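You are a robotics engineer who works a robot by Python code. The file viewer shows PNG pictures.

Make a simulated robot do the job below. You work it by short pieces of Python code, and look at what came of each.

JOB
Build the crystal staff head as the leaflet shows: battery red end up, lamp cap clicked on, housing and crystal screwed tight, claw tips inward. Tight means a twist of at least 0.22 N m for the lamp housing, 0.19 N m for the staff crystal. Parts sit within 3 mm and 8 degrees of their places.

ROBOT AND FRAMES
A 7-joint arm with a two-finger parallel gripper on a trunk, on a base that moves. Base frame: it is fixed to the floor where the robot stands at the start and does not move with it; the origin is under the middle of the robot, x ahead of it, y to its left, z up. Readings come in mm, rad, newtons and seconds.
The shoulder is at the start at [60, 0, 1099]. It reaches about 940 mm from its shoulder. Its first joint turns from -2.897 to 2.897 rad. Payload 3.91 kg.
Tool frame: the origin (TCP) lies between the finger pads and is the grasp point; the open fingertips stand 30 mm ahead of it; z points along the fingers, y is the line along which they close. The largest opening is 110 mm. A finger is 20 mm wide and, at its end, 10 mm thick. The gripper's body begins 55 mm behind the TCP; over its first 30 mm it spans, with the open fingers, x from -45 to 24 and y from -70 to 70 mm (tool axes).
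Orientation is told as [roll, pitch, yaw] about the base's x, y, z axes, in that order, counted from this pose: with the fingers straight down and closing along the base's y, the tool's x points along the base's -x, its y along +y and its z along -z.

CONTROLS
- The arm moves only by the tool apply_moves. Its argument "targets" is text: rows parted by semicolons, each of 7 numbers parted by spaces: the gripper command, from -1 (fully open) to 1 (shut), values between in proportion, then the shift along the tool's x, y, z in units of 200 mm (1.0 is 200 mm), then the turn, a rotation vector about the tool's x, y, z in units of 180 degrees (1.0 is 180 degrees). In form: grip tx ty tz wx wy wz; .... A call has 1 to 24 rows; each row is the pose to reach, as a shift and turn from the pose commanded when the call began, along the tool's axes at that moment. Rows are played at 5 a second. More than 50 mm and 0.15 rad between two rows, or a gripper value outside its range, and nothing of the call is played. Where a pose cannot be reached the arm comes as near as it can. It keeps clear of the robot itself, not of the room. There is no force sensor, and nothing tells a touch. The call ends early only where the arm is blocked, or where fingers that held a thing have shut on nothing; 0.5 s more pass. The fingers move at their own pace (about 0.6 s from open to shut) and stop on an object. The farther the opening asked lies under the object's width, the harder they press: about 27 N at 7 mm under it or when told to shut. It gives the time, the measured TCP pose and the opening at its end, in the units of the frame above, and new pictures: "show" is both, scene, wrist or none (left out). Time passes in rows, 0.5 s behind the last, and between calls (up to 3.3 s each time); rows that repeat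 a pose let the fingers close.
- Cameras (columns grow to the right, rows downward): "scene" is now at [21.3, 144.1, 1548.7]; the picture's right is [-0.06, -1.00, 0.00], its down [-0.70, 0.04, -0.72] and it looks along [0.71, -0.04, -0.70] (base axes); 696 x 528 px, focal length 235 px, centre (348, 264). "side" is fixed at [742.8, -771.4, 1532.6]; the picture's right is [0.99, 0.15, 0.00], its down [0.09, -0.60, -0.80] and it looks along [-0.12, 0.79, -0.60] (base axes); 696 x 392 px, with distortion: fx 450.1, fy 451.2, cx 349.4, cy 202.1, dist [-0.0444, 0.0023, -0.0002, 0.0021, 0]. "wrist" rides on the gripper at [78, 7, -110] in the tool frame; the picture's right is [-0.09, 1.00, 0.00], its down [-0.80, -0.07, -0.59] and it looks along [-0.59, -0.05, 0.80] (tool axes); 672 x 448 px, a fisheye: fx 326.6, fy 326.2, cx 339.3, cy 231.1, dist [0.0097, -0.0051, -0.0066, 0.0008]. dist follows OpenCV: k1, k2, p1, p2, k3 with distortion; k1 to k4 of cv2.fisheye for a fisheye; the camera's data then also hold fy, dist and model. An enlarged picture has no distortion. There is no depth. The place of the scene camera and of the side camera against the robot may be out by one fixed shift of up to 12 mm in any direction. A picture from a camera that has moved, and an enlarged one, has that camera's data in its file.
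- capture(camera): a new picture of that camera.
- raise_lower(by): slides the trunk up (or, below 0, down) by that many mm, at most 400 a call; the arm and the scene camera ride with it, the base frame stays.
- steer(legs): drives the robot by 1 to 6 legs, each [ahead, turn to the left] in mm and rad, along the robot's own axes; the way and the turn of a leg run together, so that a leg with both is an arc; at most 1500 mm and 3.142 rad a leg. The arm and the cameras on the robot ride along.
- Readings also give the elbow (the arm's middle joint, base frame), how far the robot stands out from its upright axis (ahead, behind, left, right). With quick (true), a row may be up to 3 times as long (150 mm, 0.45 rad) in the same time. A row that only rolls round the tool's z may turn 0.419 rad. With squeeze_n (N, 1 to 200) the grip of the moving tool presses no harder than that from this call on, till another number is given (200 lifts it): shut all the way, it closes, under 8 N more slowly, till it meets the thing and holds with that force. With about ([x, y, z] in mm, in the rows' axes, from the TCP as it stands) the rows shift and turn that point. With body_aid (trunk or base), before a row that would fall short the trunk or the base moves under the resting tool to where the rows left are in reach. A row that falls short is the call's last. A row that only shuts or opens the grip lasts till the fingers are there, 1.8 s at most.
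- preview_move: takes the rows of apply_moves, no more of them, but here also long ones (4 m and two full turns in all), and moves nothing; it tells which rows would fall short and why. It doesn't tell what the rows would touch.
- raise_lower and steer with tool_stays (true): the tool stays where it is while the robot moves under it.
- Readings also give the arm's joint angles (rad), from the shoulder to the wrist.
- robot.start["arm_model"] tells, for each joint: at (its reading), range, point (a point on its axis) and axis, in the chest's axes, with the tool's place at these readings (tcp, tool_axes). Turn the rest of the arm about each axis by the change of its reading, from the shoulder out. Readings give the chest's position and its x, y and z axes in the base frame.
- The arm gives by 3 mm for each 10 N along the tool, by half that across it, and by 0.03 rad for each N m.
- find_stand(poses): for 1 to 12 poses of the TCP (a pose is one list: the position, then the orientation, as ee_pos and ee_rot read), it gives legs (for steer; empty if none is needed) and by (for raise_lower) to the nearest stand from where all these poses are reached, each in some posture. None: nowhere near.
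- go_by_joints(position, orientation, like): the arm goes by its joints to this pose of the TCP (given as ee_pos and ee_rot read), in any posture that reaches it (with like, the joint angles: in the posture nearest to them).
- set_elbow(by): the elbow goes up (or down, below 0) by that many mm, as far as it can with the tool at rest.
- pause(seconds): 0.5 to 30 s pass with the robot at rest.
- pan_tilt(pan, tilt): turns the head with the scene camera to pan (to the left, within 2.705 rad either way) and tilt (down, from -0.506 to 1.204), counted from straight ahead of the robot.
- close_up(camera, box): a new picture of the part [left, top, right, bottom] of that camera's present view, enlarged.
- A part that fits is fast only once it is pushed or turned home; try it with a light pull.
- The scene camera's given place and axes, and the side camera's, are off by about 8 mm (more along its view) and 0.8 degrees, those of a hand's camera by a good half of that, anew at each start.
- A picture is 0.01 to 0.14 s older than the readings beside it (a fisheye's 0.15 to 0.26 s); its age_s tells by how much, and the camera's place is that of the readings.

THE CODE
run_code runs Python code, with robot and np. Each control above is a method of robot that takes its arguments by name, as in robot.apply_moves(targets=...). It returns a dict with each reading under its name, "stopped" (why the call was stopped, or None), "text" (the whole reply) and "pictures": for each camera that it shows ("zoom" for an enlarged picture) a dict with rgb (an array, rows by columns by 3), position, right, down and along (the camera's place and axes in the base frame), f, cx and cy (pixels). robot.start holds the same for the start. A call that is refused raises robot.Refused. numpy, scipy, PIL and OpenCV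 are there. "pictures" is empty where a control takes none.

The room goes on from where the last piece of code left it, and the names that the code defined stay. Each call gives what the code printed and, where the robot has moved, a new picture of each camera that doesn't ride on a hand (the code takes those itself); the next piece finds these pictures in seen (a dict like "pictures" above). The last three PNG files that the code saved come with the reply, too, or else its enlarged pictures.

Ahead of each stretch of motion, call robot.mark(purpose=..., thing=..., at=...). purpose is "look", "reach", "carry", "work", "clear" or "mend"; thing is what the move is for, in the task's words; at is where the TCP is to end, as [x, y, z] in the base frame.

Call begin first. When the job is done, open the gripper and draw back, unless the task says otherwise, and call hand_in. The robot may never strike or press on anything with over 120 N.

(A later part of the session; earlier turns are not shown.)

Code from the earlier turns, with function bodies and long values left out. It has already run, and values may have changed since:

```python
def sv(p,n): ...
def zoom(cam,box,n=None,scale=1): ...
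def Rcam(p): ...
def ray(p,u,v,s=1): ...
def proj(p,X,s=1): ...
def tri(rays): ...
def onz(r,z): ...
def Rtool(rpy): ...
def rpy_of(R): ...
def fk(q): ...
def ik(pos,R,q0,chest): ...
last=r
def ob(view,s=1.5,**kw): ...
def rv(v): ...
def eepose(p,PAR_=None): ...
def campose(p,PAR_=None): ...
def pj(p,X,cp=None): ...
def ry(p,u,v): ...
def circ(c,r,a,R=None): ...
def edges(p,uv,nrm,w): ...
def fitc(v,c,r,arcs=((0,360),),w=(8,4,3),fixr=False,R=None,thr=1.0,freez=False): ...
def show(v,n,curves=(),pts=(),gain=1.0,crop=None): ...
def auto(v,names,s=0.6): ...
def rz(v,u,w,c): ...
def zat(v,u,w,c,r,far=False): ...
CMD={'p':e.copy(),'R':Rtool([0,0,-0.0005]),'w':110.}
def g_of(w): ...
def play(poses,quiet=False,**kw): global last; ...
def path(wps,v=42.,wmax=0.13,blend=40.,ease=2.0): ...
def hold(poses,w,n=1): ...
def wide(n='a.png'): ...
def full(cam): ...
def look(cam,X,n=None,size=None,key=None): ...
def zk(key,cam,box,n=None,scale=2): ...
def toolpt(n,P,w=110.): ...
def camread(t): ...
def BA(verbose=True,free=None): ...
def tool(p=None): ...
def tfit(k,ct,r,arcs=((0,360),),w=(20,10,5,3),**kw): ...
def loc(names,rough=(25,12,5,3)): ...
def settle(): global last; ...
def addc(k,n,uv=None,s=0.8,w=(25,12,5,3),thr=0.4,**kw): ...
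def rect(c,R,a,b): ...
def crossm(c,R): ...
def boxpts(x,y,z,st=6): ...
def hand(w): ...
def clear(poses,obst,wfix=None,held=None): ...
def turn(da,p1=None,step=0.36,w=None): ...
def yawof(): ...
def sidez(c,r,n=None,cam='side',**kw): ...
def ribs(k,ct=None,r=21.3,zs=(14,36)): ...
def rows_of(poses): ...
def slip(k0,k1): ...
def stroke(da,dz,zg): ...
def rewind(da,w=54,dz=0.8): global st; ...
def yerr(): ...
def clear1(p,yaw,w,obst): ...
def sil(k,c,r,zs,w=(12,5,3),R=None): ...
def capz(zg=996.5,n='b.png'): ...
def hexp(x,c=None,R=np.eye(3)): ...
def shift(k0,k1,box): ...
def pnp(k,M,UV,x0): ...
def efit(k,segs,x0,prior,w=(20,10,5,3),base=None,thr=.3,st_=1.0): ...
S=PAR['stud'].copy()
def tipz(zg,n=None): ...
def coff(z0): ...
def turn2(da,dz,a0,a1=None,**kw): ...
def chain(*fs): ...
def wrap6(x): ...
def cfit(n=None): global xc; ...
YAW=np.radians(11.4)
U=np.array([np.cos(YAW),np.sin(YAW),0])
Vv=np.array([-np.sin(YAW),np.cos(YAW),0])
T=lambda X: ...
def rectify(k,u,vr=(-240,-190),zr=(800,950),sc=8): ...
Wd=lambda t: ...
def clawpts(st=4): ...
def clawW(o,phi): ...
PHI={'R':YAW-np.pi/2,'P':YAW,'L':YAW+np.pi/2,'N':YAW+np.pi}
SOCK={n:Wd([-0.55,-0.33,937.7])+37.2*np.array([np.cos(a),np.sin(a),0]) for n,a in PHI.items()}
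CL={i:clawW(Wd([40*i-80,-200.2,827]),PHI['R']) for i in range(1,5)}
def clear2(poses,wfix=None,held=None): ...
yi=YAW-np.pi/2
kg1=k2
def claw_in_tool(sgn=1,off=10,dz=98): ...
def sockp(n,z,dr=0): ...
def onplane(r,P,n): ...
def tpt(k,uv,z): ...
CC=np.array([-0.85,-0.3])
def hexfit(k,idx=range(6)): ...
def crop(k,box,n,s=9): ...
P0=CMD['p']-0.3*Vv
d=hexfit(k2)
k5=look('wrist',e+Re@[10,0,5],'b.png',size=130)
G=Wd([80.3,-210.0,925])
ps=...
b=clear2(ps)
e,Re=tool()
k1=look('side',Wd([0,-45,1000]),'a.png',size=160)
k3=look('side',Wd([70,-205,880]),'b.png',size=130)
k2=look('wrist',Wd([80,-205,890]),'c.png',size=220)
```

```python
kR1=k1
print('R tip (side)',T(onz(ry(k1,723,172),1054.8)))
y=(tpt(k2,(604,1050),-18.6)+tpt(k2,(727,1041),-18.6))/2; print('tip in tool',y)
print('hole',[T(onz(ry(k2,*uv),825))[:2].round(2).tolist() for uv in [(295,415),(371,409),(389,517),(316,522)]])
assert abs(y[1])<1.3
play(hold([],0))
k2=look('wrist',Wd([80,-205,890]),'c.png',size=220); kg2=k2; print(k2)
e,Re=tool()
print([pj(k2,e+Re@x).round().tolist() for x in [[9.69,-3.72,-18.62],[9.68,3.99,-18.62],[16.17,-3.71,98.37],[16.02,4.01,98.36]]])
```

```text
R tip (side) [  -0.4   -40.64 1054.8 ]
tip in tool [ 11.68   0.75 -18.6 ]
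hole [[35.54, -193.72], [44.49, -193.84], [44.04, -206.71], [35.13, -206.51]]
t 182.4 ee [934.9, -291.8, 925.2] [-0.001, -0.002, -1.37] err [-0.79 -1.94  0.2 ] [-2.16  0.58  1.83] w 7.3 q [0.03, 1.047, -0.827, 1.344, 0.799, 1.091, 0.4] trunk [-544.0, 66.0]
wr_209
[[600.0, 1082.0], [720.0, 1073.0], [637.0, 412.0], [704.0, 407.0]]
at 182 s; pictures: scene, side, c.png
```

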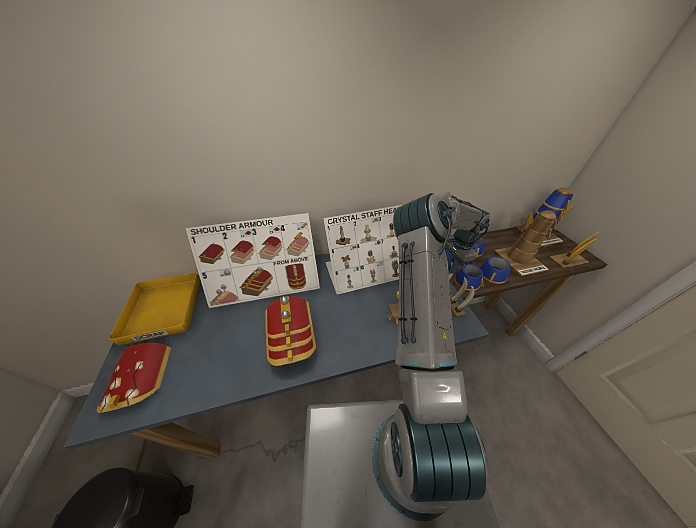

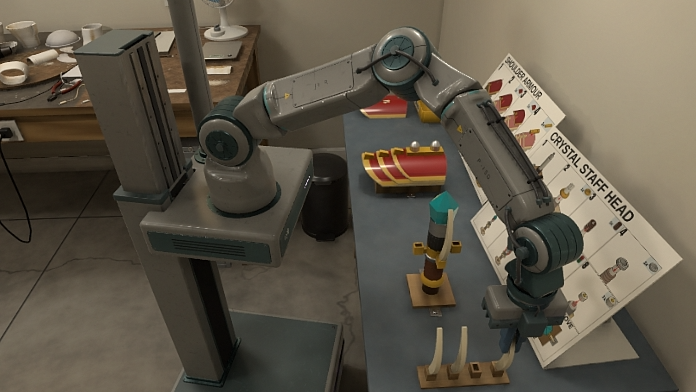

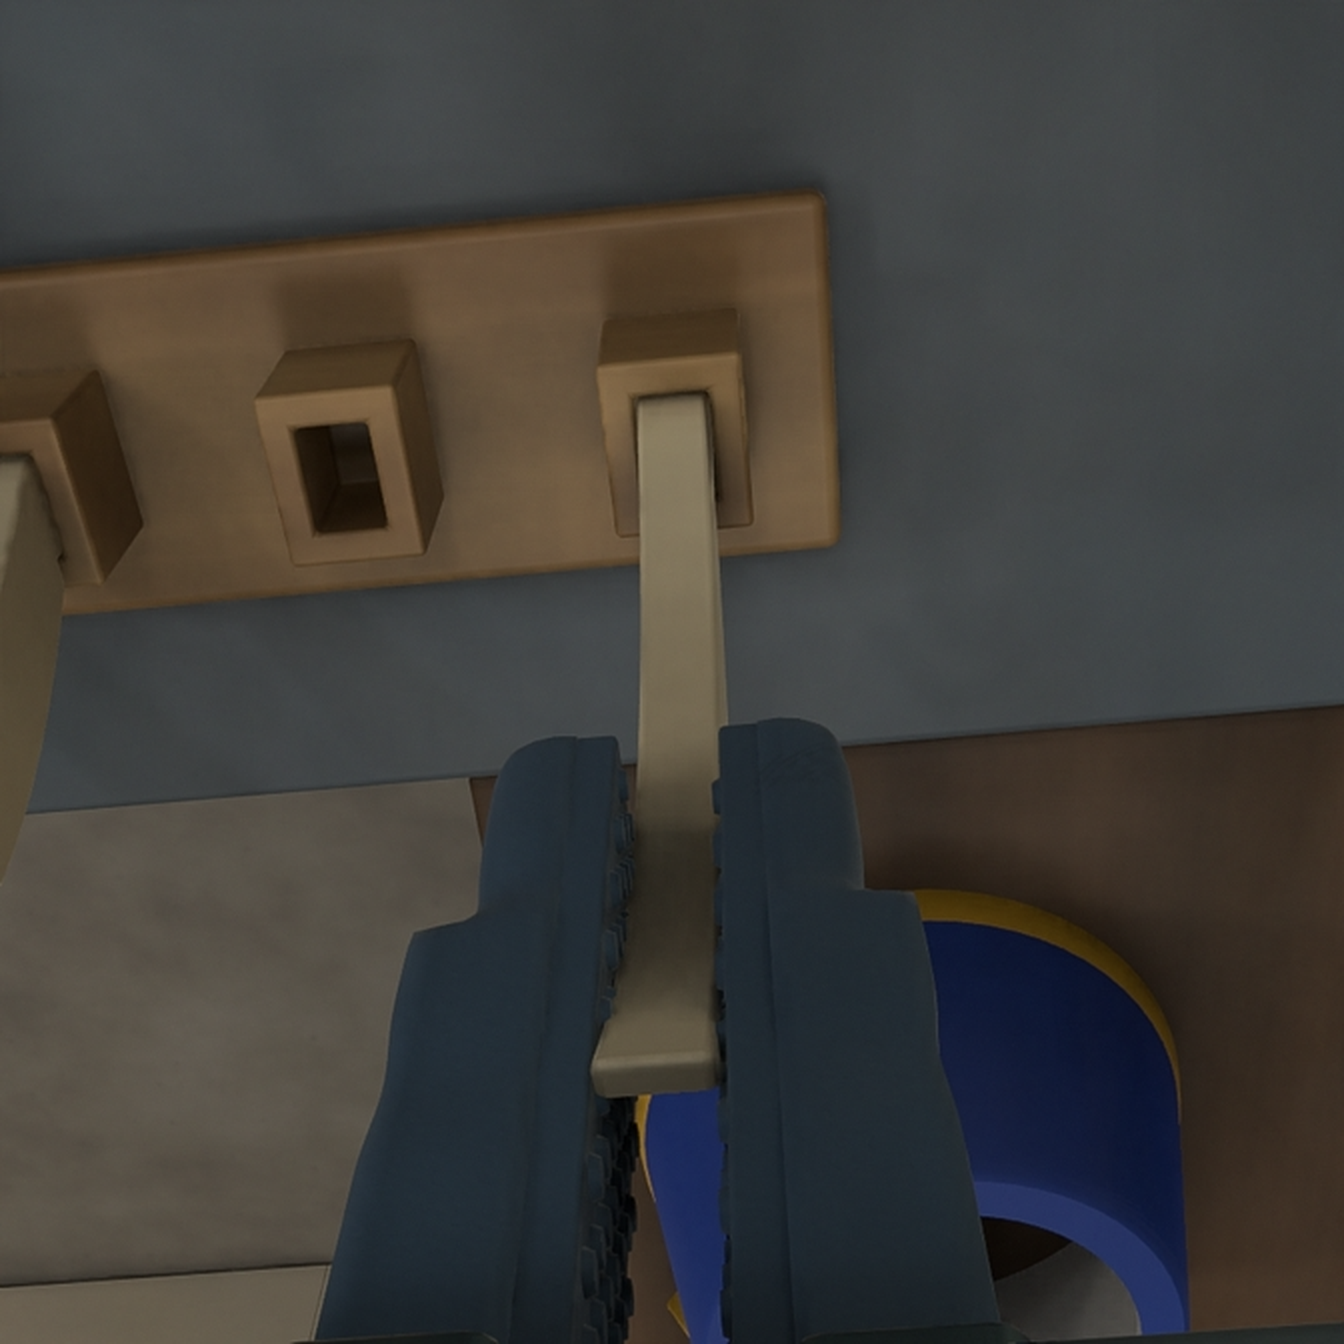

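```python
def blockz(k,uvs):
    # depth from block pitch
    a,b=[tpt(k,uv,100.4) for uv in uvs]; return a,b,np.linalg.norm(a-b)
print(blockz(kg1,[(265,385),(609,350)])[2],blockz(kg1,[(402,372),(751,338)])[2],blockz(kg2,[(254,399),(597,363)])[2],blockz(kg2,[(391,385),(739,351)])[2])
print([tpt(k2,uv,-18.62) for uv in [(593,1067),(716,1058)]],[tpt(k2,uv,98.37) for uv in [(639,399),(706,393)]])
sh=np.mean([tpt(k2,uv,98.37) for uv in [(639,399),(706,393)]],0); TN=np.array([9.9+sh[0]-16.1,sh[1],115]); print(TN)
CL.pop(4,None)
ten=np.array([[x,y,-z] for x in (-6,0,6) for y in (-4,4) for z in (0,6,11,17)],float)
HC=claw_in_tool(1,TN[0],98)
print(T(SOCK['P']))
Hp=Wd([36.65+TN[0],-0.5-TN[1],1056])
ps=path([(G+[0,0,62],None,None),(Wd([88,-110,1066]),yi+0.75,None),(Wd([72,-14,1072]),YAW,None),(Hp+[0,0,15],None,None),(Hp,None,None)],v=30,blend=26,ease=3)
for p,R,w in ps: print(T(p),np.round(np.arctan2(-R[1,0],-R[0,0]),3))
clear2(ps,8,HC)
print(robot.preview_move(targets=rows_of(ps))['text'])
```

```text
40.18471253688219 40.41682566101049 40.11409915671227 40.318112697878675
[array([ 10.91,  -3.98, -18.62]), array([ 10.88,   3.85, -18.62])] [array([17.65, -3.35, 98.37]), array([17.6 ,  4.38, 98.37])]
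[ 11.43   0.52 115.  ]
[ 36.65  -0.33 937.7 ]
[  80.3  -210.    932.56] -1.372
[  80.3  -210.    949.56] -1.372
[  80.44 -208.13  975.84] -1.372
[  81.23 -197.92  995.17] -1.289
[  82.41 -182.62 1008.63] -1.166
[  83.67 -166.25 1021.56] -1.044
[  84.93 -149.88 1034.49] -0.921
[  86.19 -133.51 1047.43] -0.798
[  86.84 -116.59 1058.83] -0.675
[  85.97 -101.29 1064.81] -0.553
[  84.24  -87.53 1067.35] -0.43
[  81.86  -73.19 1068.3 ] -0.307
[  79.47  -58.83 1069.2 ] -0.184
[  77.08  -44.47 1070.1 ] -0.062
[  74.42  -30.76 1070.92] 0.061
[  70.62  -19.89 1071.44] 0.184
[  55.84   -5.23 1070.81] 0.199
[  48.27   -1.12 1060.71] 0.199
[  48.08   -1.02 1056.  ] 0.199
19 rows; clearances {'cross': 2.3, 'crys': 3.8, 'tip': 16.8, 'leaflet': 80.9}
  claws {1: 72.4, 2: 45.8, 'R': 37.8}
every row is in reach
at 182 s; pictures: scene, side
```

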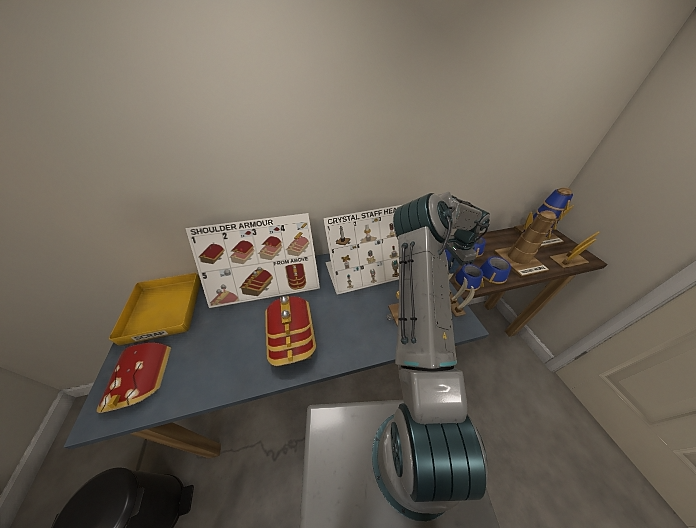

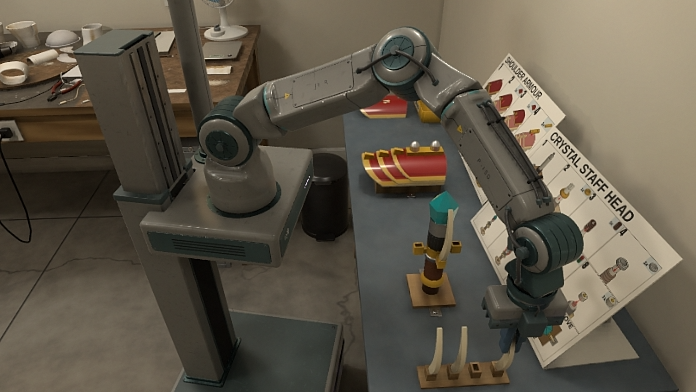

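```python
TN=np.array([11.35,0.5,115.45])
robot.mark(purpose='carry',thing='second claw',at=[*Hp[:2].tolist(),1036.7])
play(ps); settle()
e,Re=tool(); print(T(e))
k1=look('side',SOCK['R']+[0,0,15],'a.png')
k2=look('wrist',[S[0],S[1],1030],'b.png',size=260); print(k1,k2)
d=hexfit(k2); print('tenon rel cross',T(e+Re@TN)-d-[*CC,0])
crop(k1,(380,70,490,210),'c.png')
```

```text
t 186.7 ee [863.0, -91.3, 1057.0] [-0.004, 0.0, 0.201] err [0.21 0.07 1.  ] [-3.92 -0.79  2.03] w 7.3 q [-0.326, 0.457, -0.658, 1.82, 0.328, 0.976, -0.672] trunk [-544.0, 66.0]
settled 187.2 [863.1, -91.3, 1057.0] [-0.004, 0.0, 0.201] 7.3 err [0.31 0.07 1.  ]
[  48.39   -1.01 1057.  ]
si_210 wr_211
wr_211 efit [ 0.58  0.15  1.3  -0.    0.    1.96] e 0.19 160 / 160
model shift (u,v,z) [0.59 0.03 1.3 ]
tenon rel cross [ 37.3   -0.72 940.25]
at 187 s; pictures: scene, side, a.png, b.png, c.png
```

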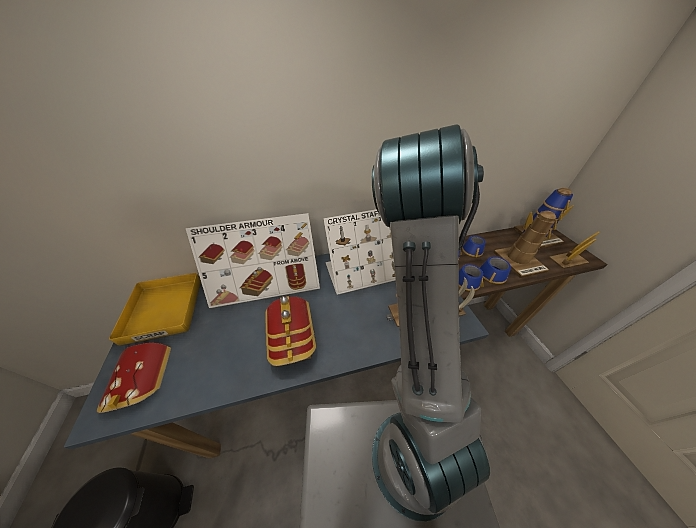

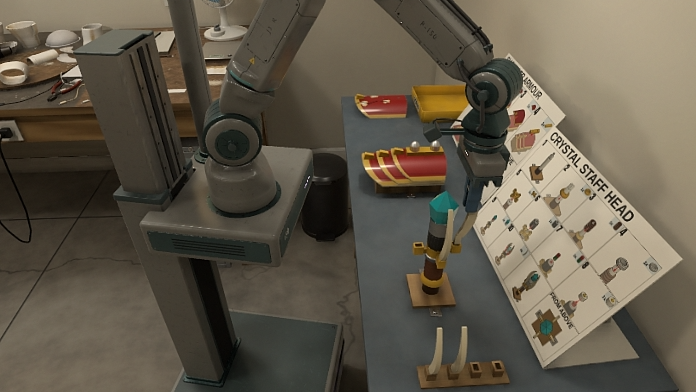

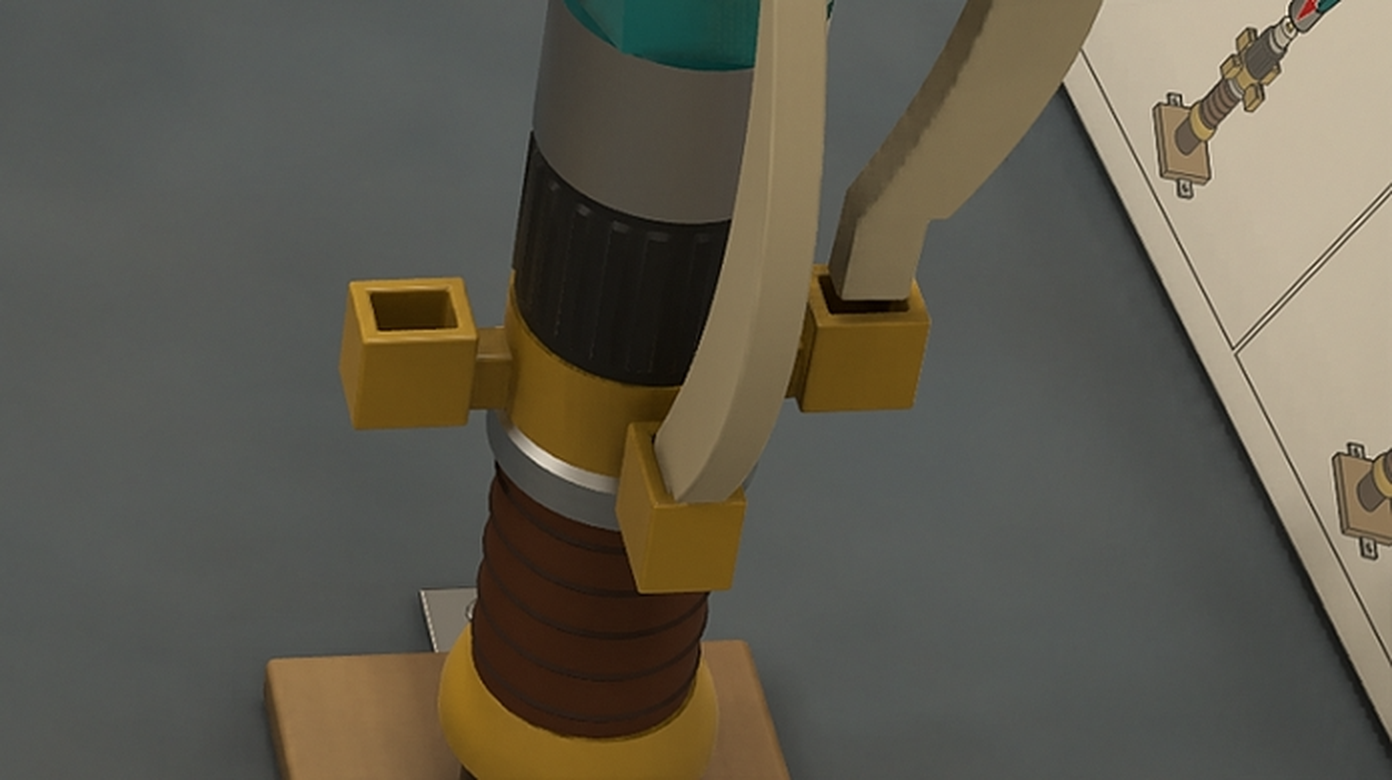

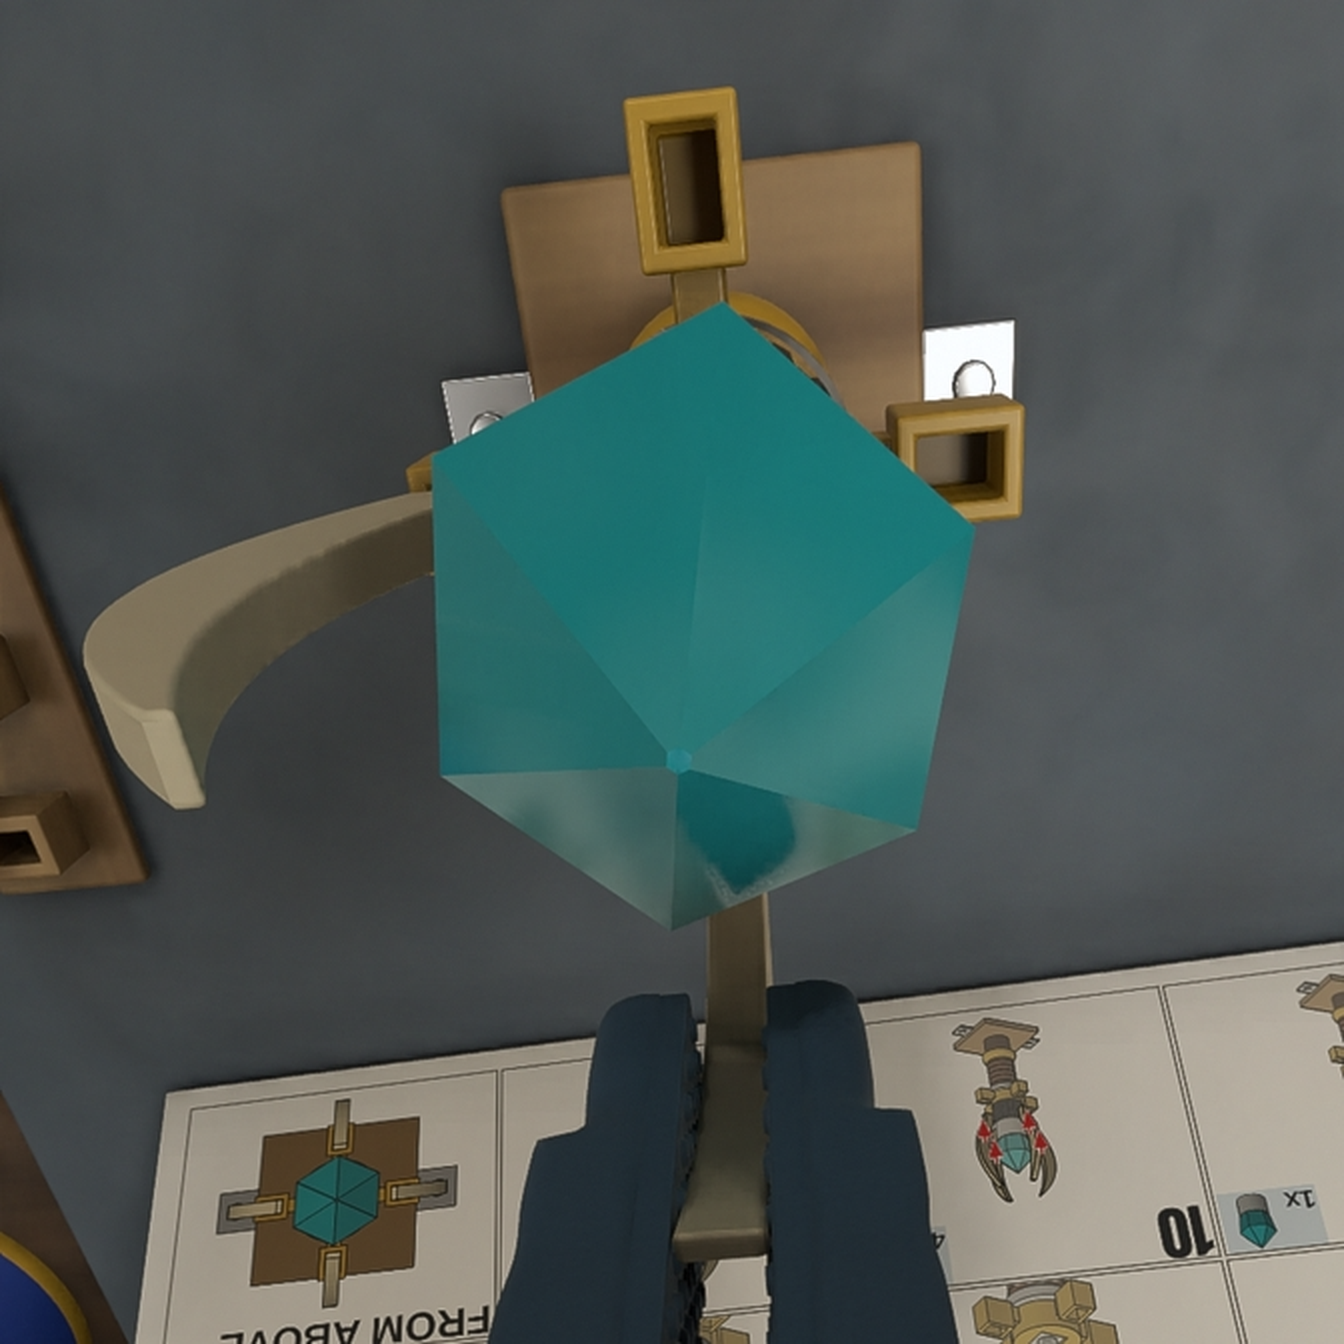

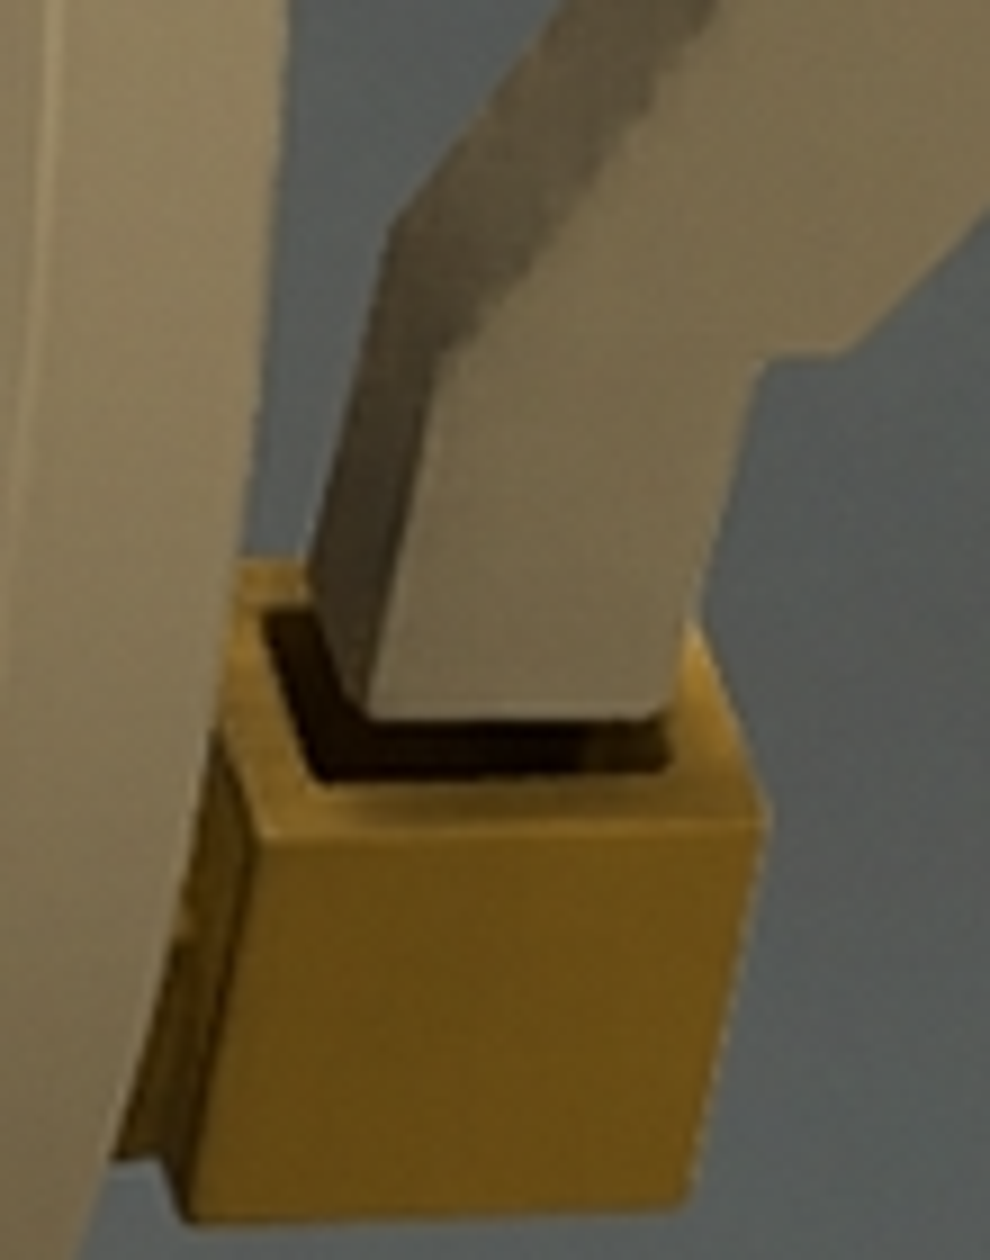

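```python
c2=lambda box,x,y,s=9:(2*(box[0]+x/s)-.5,2*(box[1]+y/s)-.5)
bx=(380,70)
so=np.array([T(onz(ry(k1,*c2(bx,*p)),937.7)) for p in [(316,785),(676,774),(258,608)]]); print('socket',so)
for z in (940.0,940.5,941):
    tn=np.array([T(onz(ry(k1,*c2(bx,*p)),z)) for p in [(358,723),(670,718),(305,575)]]); print(z,tn[:,:2].tolist(),'offset u',tn[:2,0].mean()-so[:2,0].mean(),'v',tn[:2,1].mean()-so[:2,1].mean()-.6)
N_=np.array([T(onz(ry(k2,*uv),938.9)) for uv in [(624,99),(736,86),(748,265),(644,276)]]); L_=np.array([T(onz(ry(k2,*uv),938.9)) for uv in [(1024,405),(1022,517),(897,418)]])
print(N_,N_.mean(0),L_)
print('tenon (reading frame)',T(e+Re@TN))
print('R tip',T(onz(ry(k2,175,712),1056)),T(onz(ry(k2,204,806),1056)))
```

```text
socket [[ 29.87  -5.3  937.7 ]
 [ 43.    -5.43 937.7 ]
 [ 29.99   4.11 937.7 ]]
940.0 [[31.245188539644225, -4.572605906061448], [42.56018972710684, -4.918402656328241], [31.198616737984647, 3.3118430370364846]] offset u 0.4697595140013533 v 0.019910043889009743
940.5 [[31.045763480781037, -5.100535485779934], [42.35128635240302, -5.446042570074801], [30.99923069124698, 2.7773088360656515]] offset u 0.2655952972178497 v -0.5078747028435128
941 [[30.846338421917935, -5.628465065498554], [42.142382977699185, -5.973682483821473], [30.79984464450933, 2.2427746350949302]] offset u 0.06143108043438161 v -1.0356594495761589
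[[-46.52  -7.43 938.9 ]
 [-46.49   7.33 938.9 ]
 [-27.58   7.13 938.9 ]
 [-27.64  -7.46 938.9 ]] [-37.06  -0.11 938.9 ] [[ -7.43  45.94 938.9 ]
 [  7.28  46.11 938.9 ]
 [ -7.47  27.33 938.9 ]]
tenon (reading frame) [ 37.04  -0.99 941.55]
R tip [  -3.85  -40.46 1056.  ] [   3.71  -40.74 1056.  ]
at 187 s; pictures: none, as the robot has not moved
```

```python
P0=CMD['p']+0.5*Vv-0.2*U
at=lambda zs:[(np.array([*P0[:2],z]),CMD['R'],0) for z in zs]
play(at((1055.3,1053.5,1051.5,1049)))
if last['ee_pos'][2]-CMD['p'][2]<2.3:
    robot.mark(purpose='work',thing='second claw',at=[*P0[:2].tolist(),1036.7])
    play(at((1045,1041,1037.5,1034.5,1032,1030.5)))
settle()
e,Re=tool(); print(T(e))
k1=look('side',SOCK['R']+[0,0,15],'a.png')
k2=look('wrist',[S[0],S[1],1030],'b.png',size=260); print(k1,k2)
d=hexfit(k2); print('tenon rel cross',T(e+Re@TN)-d-[*CC,0])
crop(k1,(380,70,490,210),'c.png')
```

```text
t 188.3 ee [862.7, -91.4, 1048.7] [-0.003, 0.002, 0.201] err [ 0.21 -0.48 -0.3 ] [-3.34  1.36  2.04] w 7.3 q [-0.321, 0.466, -0.651, 1.831, 0.337, 0.958, -0.679] trunk [-544.0, 66.0]
t 189.7 ee [862.8, -91.6, 1037.9] [-0.004, 0.0, 0.201] err [ 0.31 -0.68  7.4 ] [-3.92 -0.79  2.03] w 7.3 q [-0.309, 0.485, -0.637, 1.841, 0.351, 0.929, -0.689] trunk [-544.0, 66.0]
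settled 190.2 [862.8, -91.6, 1037.9] [-0.004, -0.001, 0.201] 7.3 err [ 0.31 -0.68  7.4 ]
[  48.04   -1.24 1037.9 ]
si_212 wr_213
wr_213 efit [ 0.7  -0.45  1.39 -0.    0.    1.82] e 0.26 160 / 160
model shift (u,v,z) [ 0.6  -0.58  1.39]
tenon rel cross [ 37.06  -0.35 921.05]
at 190 s; pictures: scene, side, a.png, b.png, c.png
```

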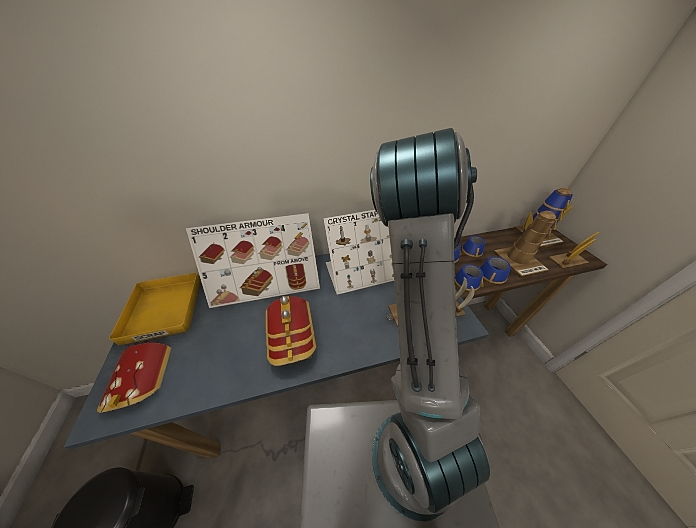

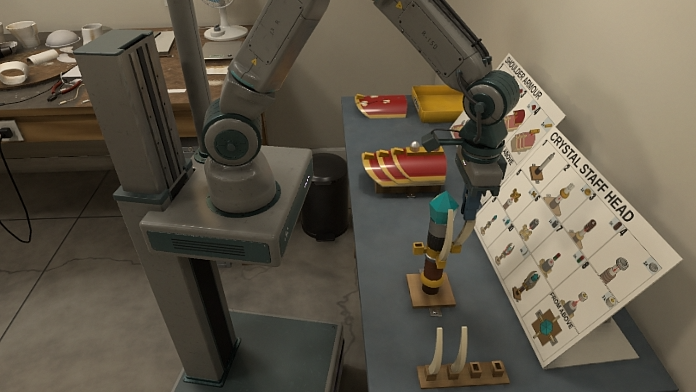

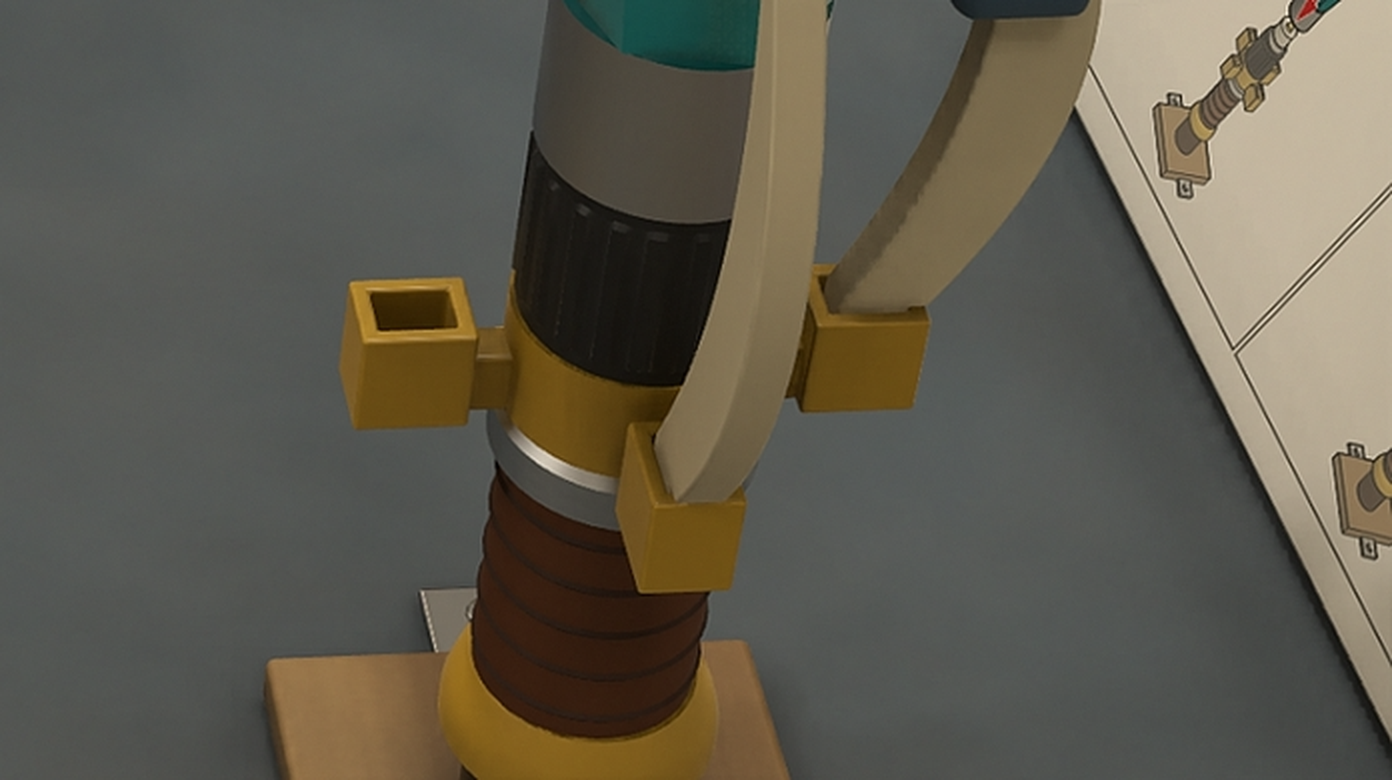

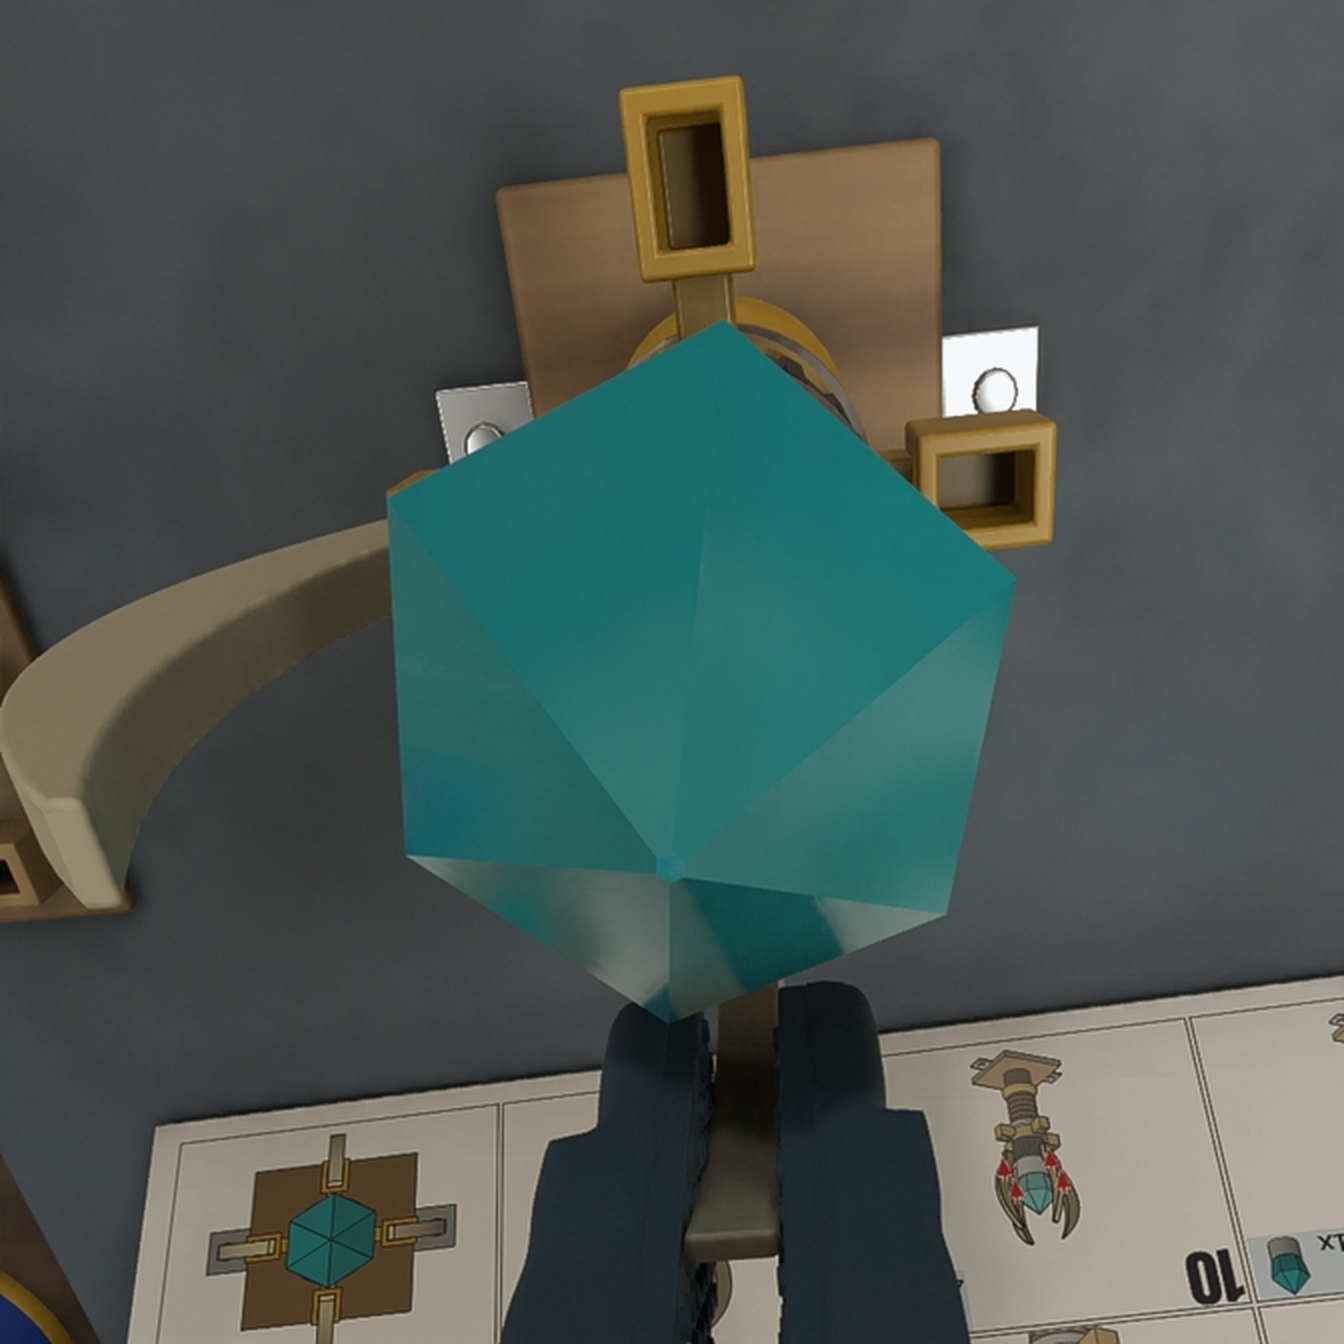

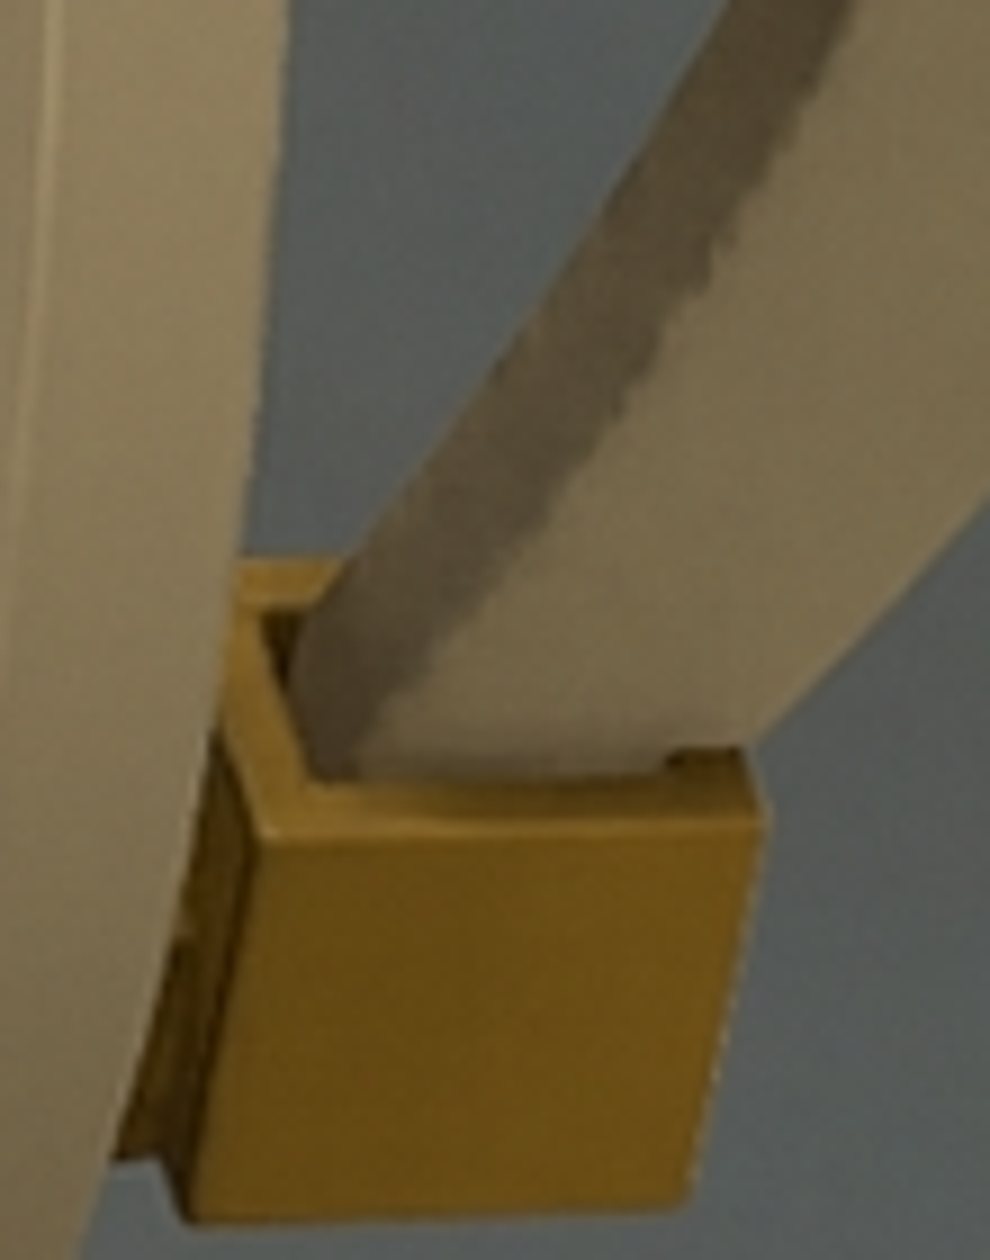

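```python
kp=k1
k6=look('side',Wd([30,0,1000]),size=170)
robot.mark(purpose='clear',thing='second claw',at=[*P0[:2].tolist(),1036.5])
play(hold(at((1034,1036.3)),22)); settle()
e,Re=tool(); print(T(e))
k1=look('side',SOCK['R']+[0,0,15]); k7=look('side',Wd([30,0,1000]),'a.png',size=170)
k2=look('wrist',[S[0],S[1],1030],size=260); print(k1,k2,k6,k7)
d=hexfit(k2); print('TCP',T(e)-d)
k5=look('wrist',e+Re@[10,0,5],'b.png',size=130); print(pj(k5,e+Re@[10.56,-3.98,-18.17]),pj(k5,e+Re@[10.56,3.85,-18.17]))
crop(k1,(380,70,490,210),'c.png')
```

```text
t 191.1 ee [862.8, -90.9, 1036.1] [0.001, 0.001, 0.201] err [ 0.31  0.02 -0.2 ] [0.78 1.18 2.03] w 22.3 q [-0.305, 0.483, -0.635, 1.843, 0.353, 0.93, -0.691] trunk [-544.0, 66.0]
settled 191.6 [862.8, -91.1, 1036.2] [0.001, 0.001, 0.201] 22.3 err [ 0.31 -0.18 -0.1 ]
[  48.14   -0.75 1036.2 ]
si_215 wr_217 si_214 si_216
wr_217 efit [ 0.57  0.44  0.75 -0.    0.    2.32] e 0.32 160 / 160
model shift (u,v,z) [0.65 0.32 0.75]
TCP [  47.49   -1.07 1035.45]
[ 550.28 1046.99] [ 777.32 1029.71]
at 192 s; pictures: scene, side, a.png, b.png, c.png
```

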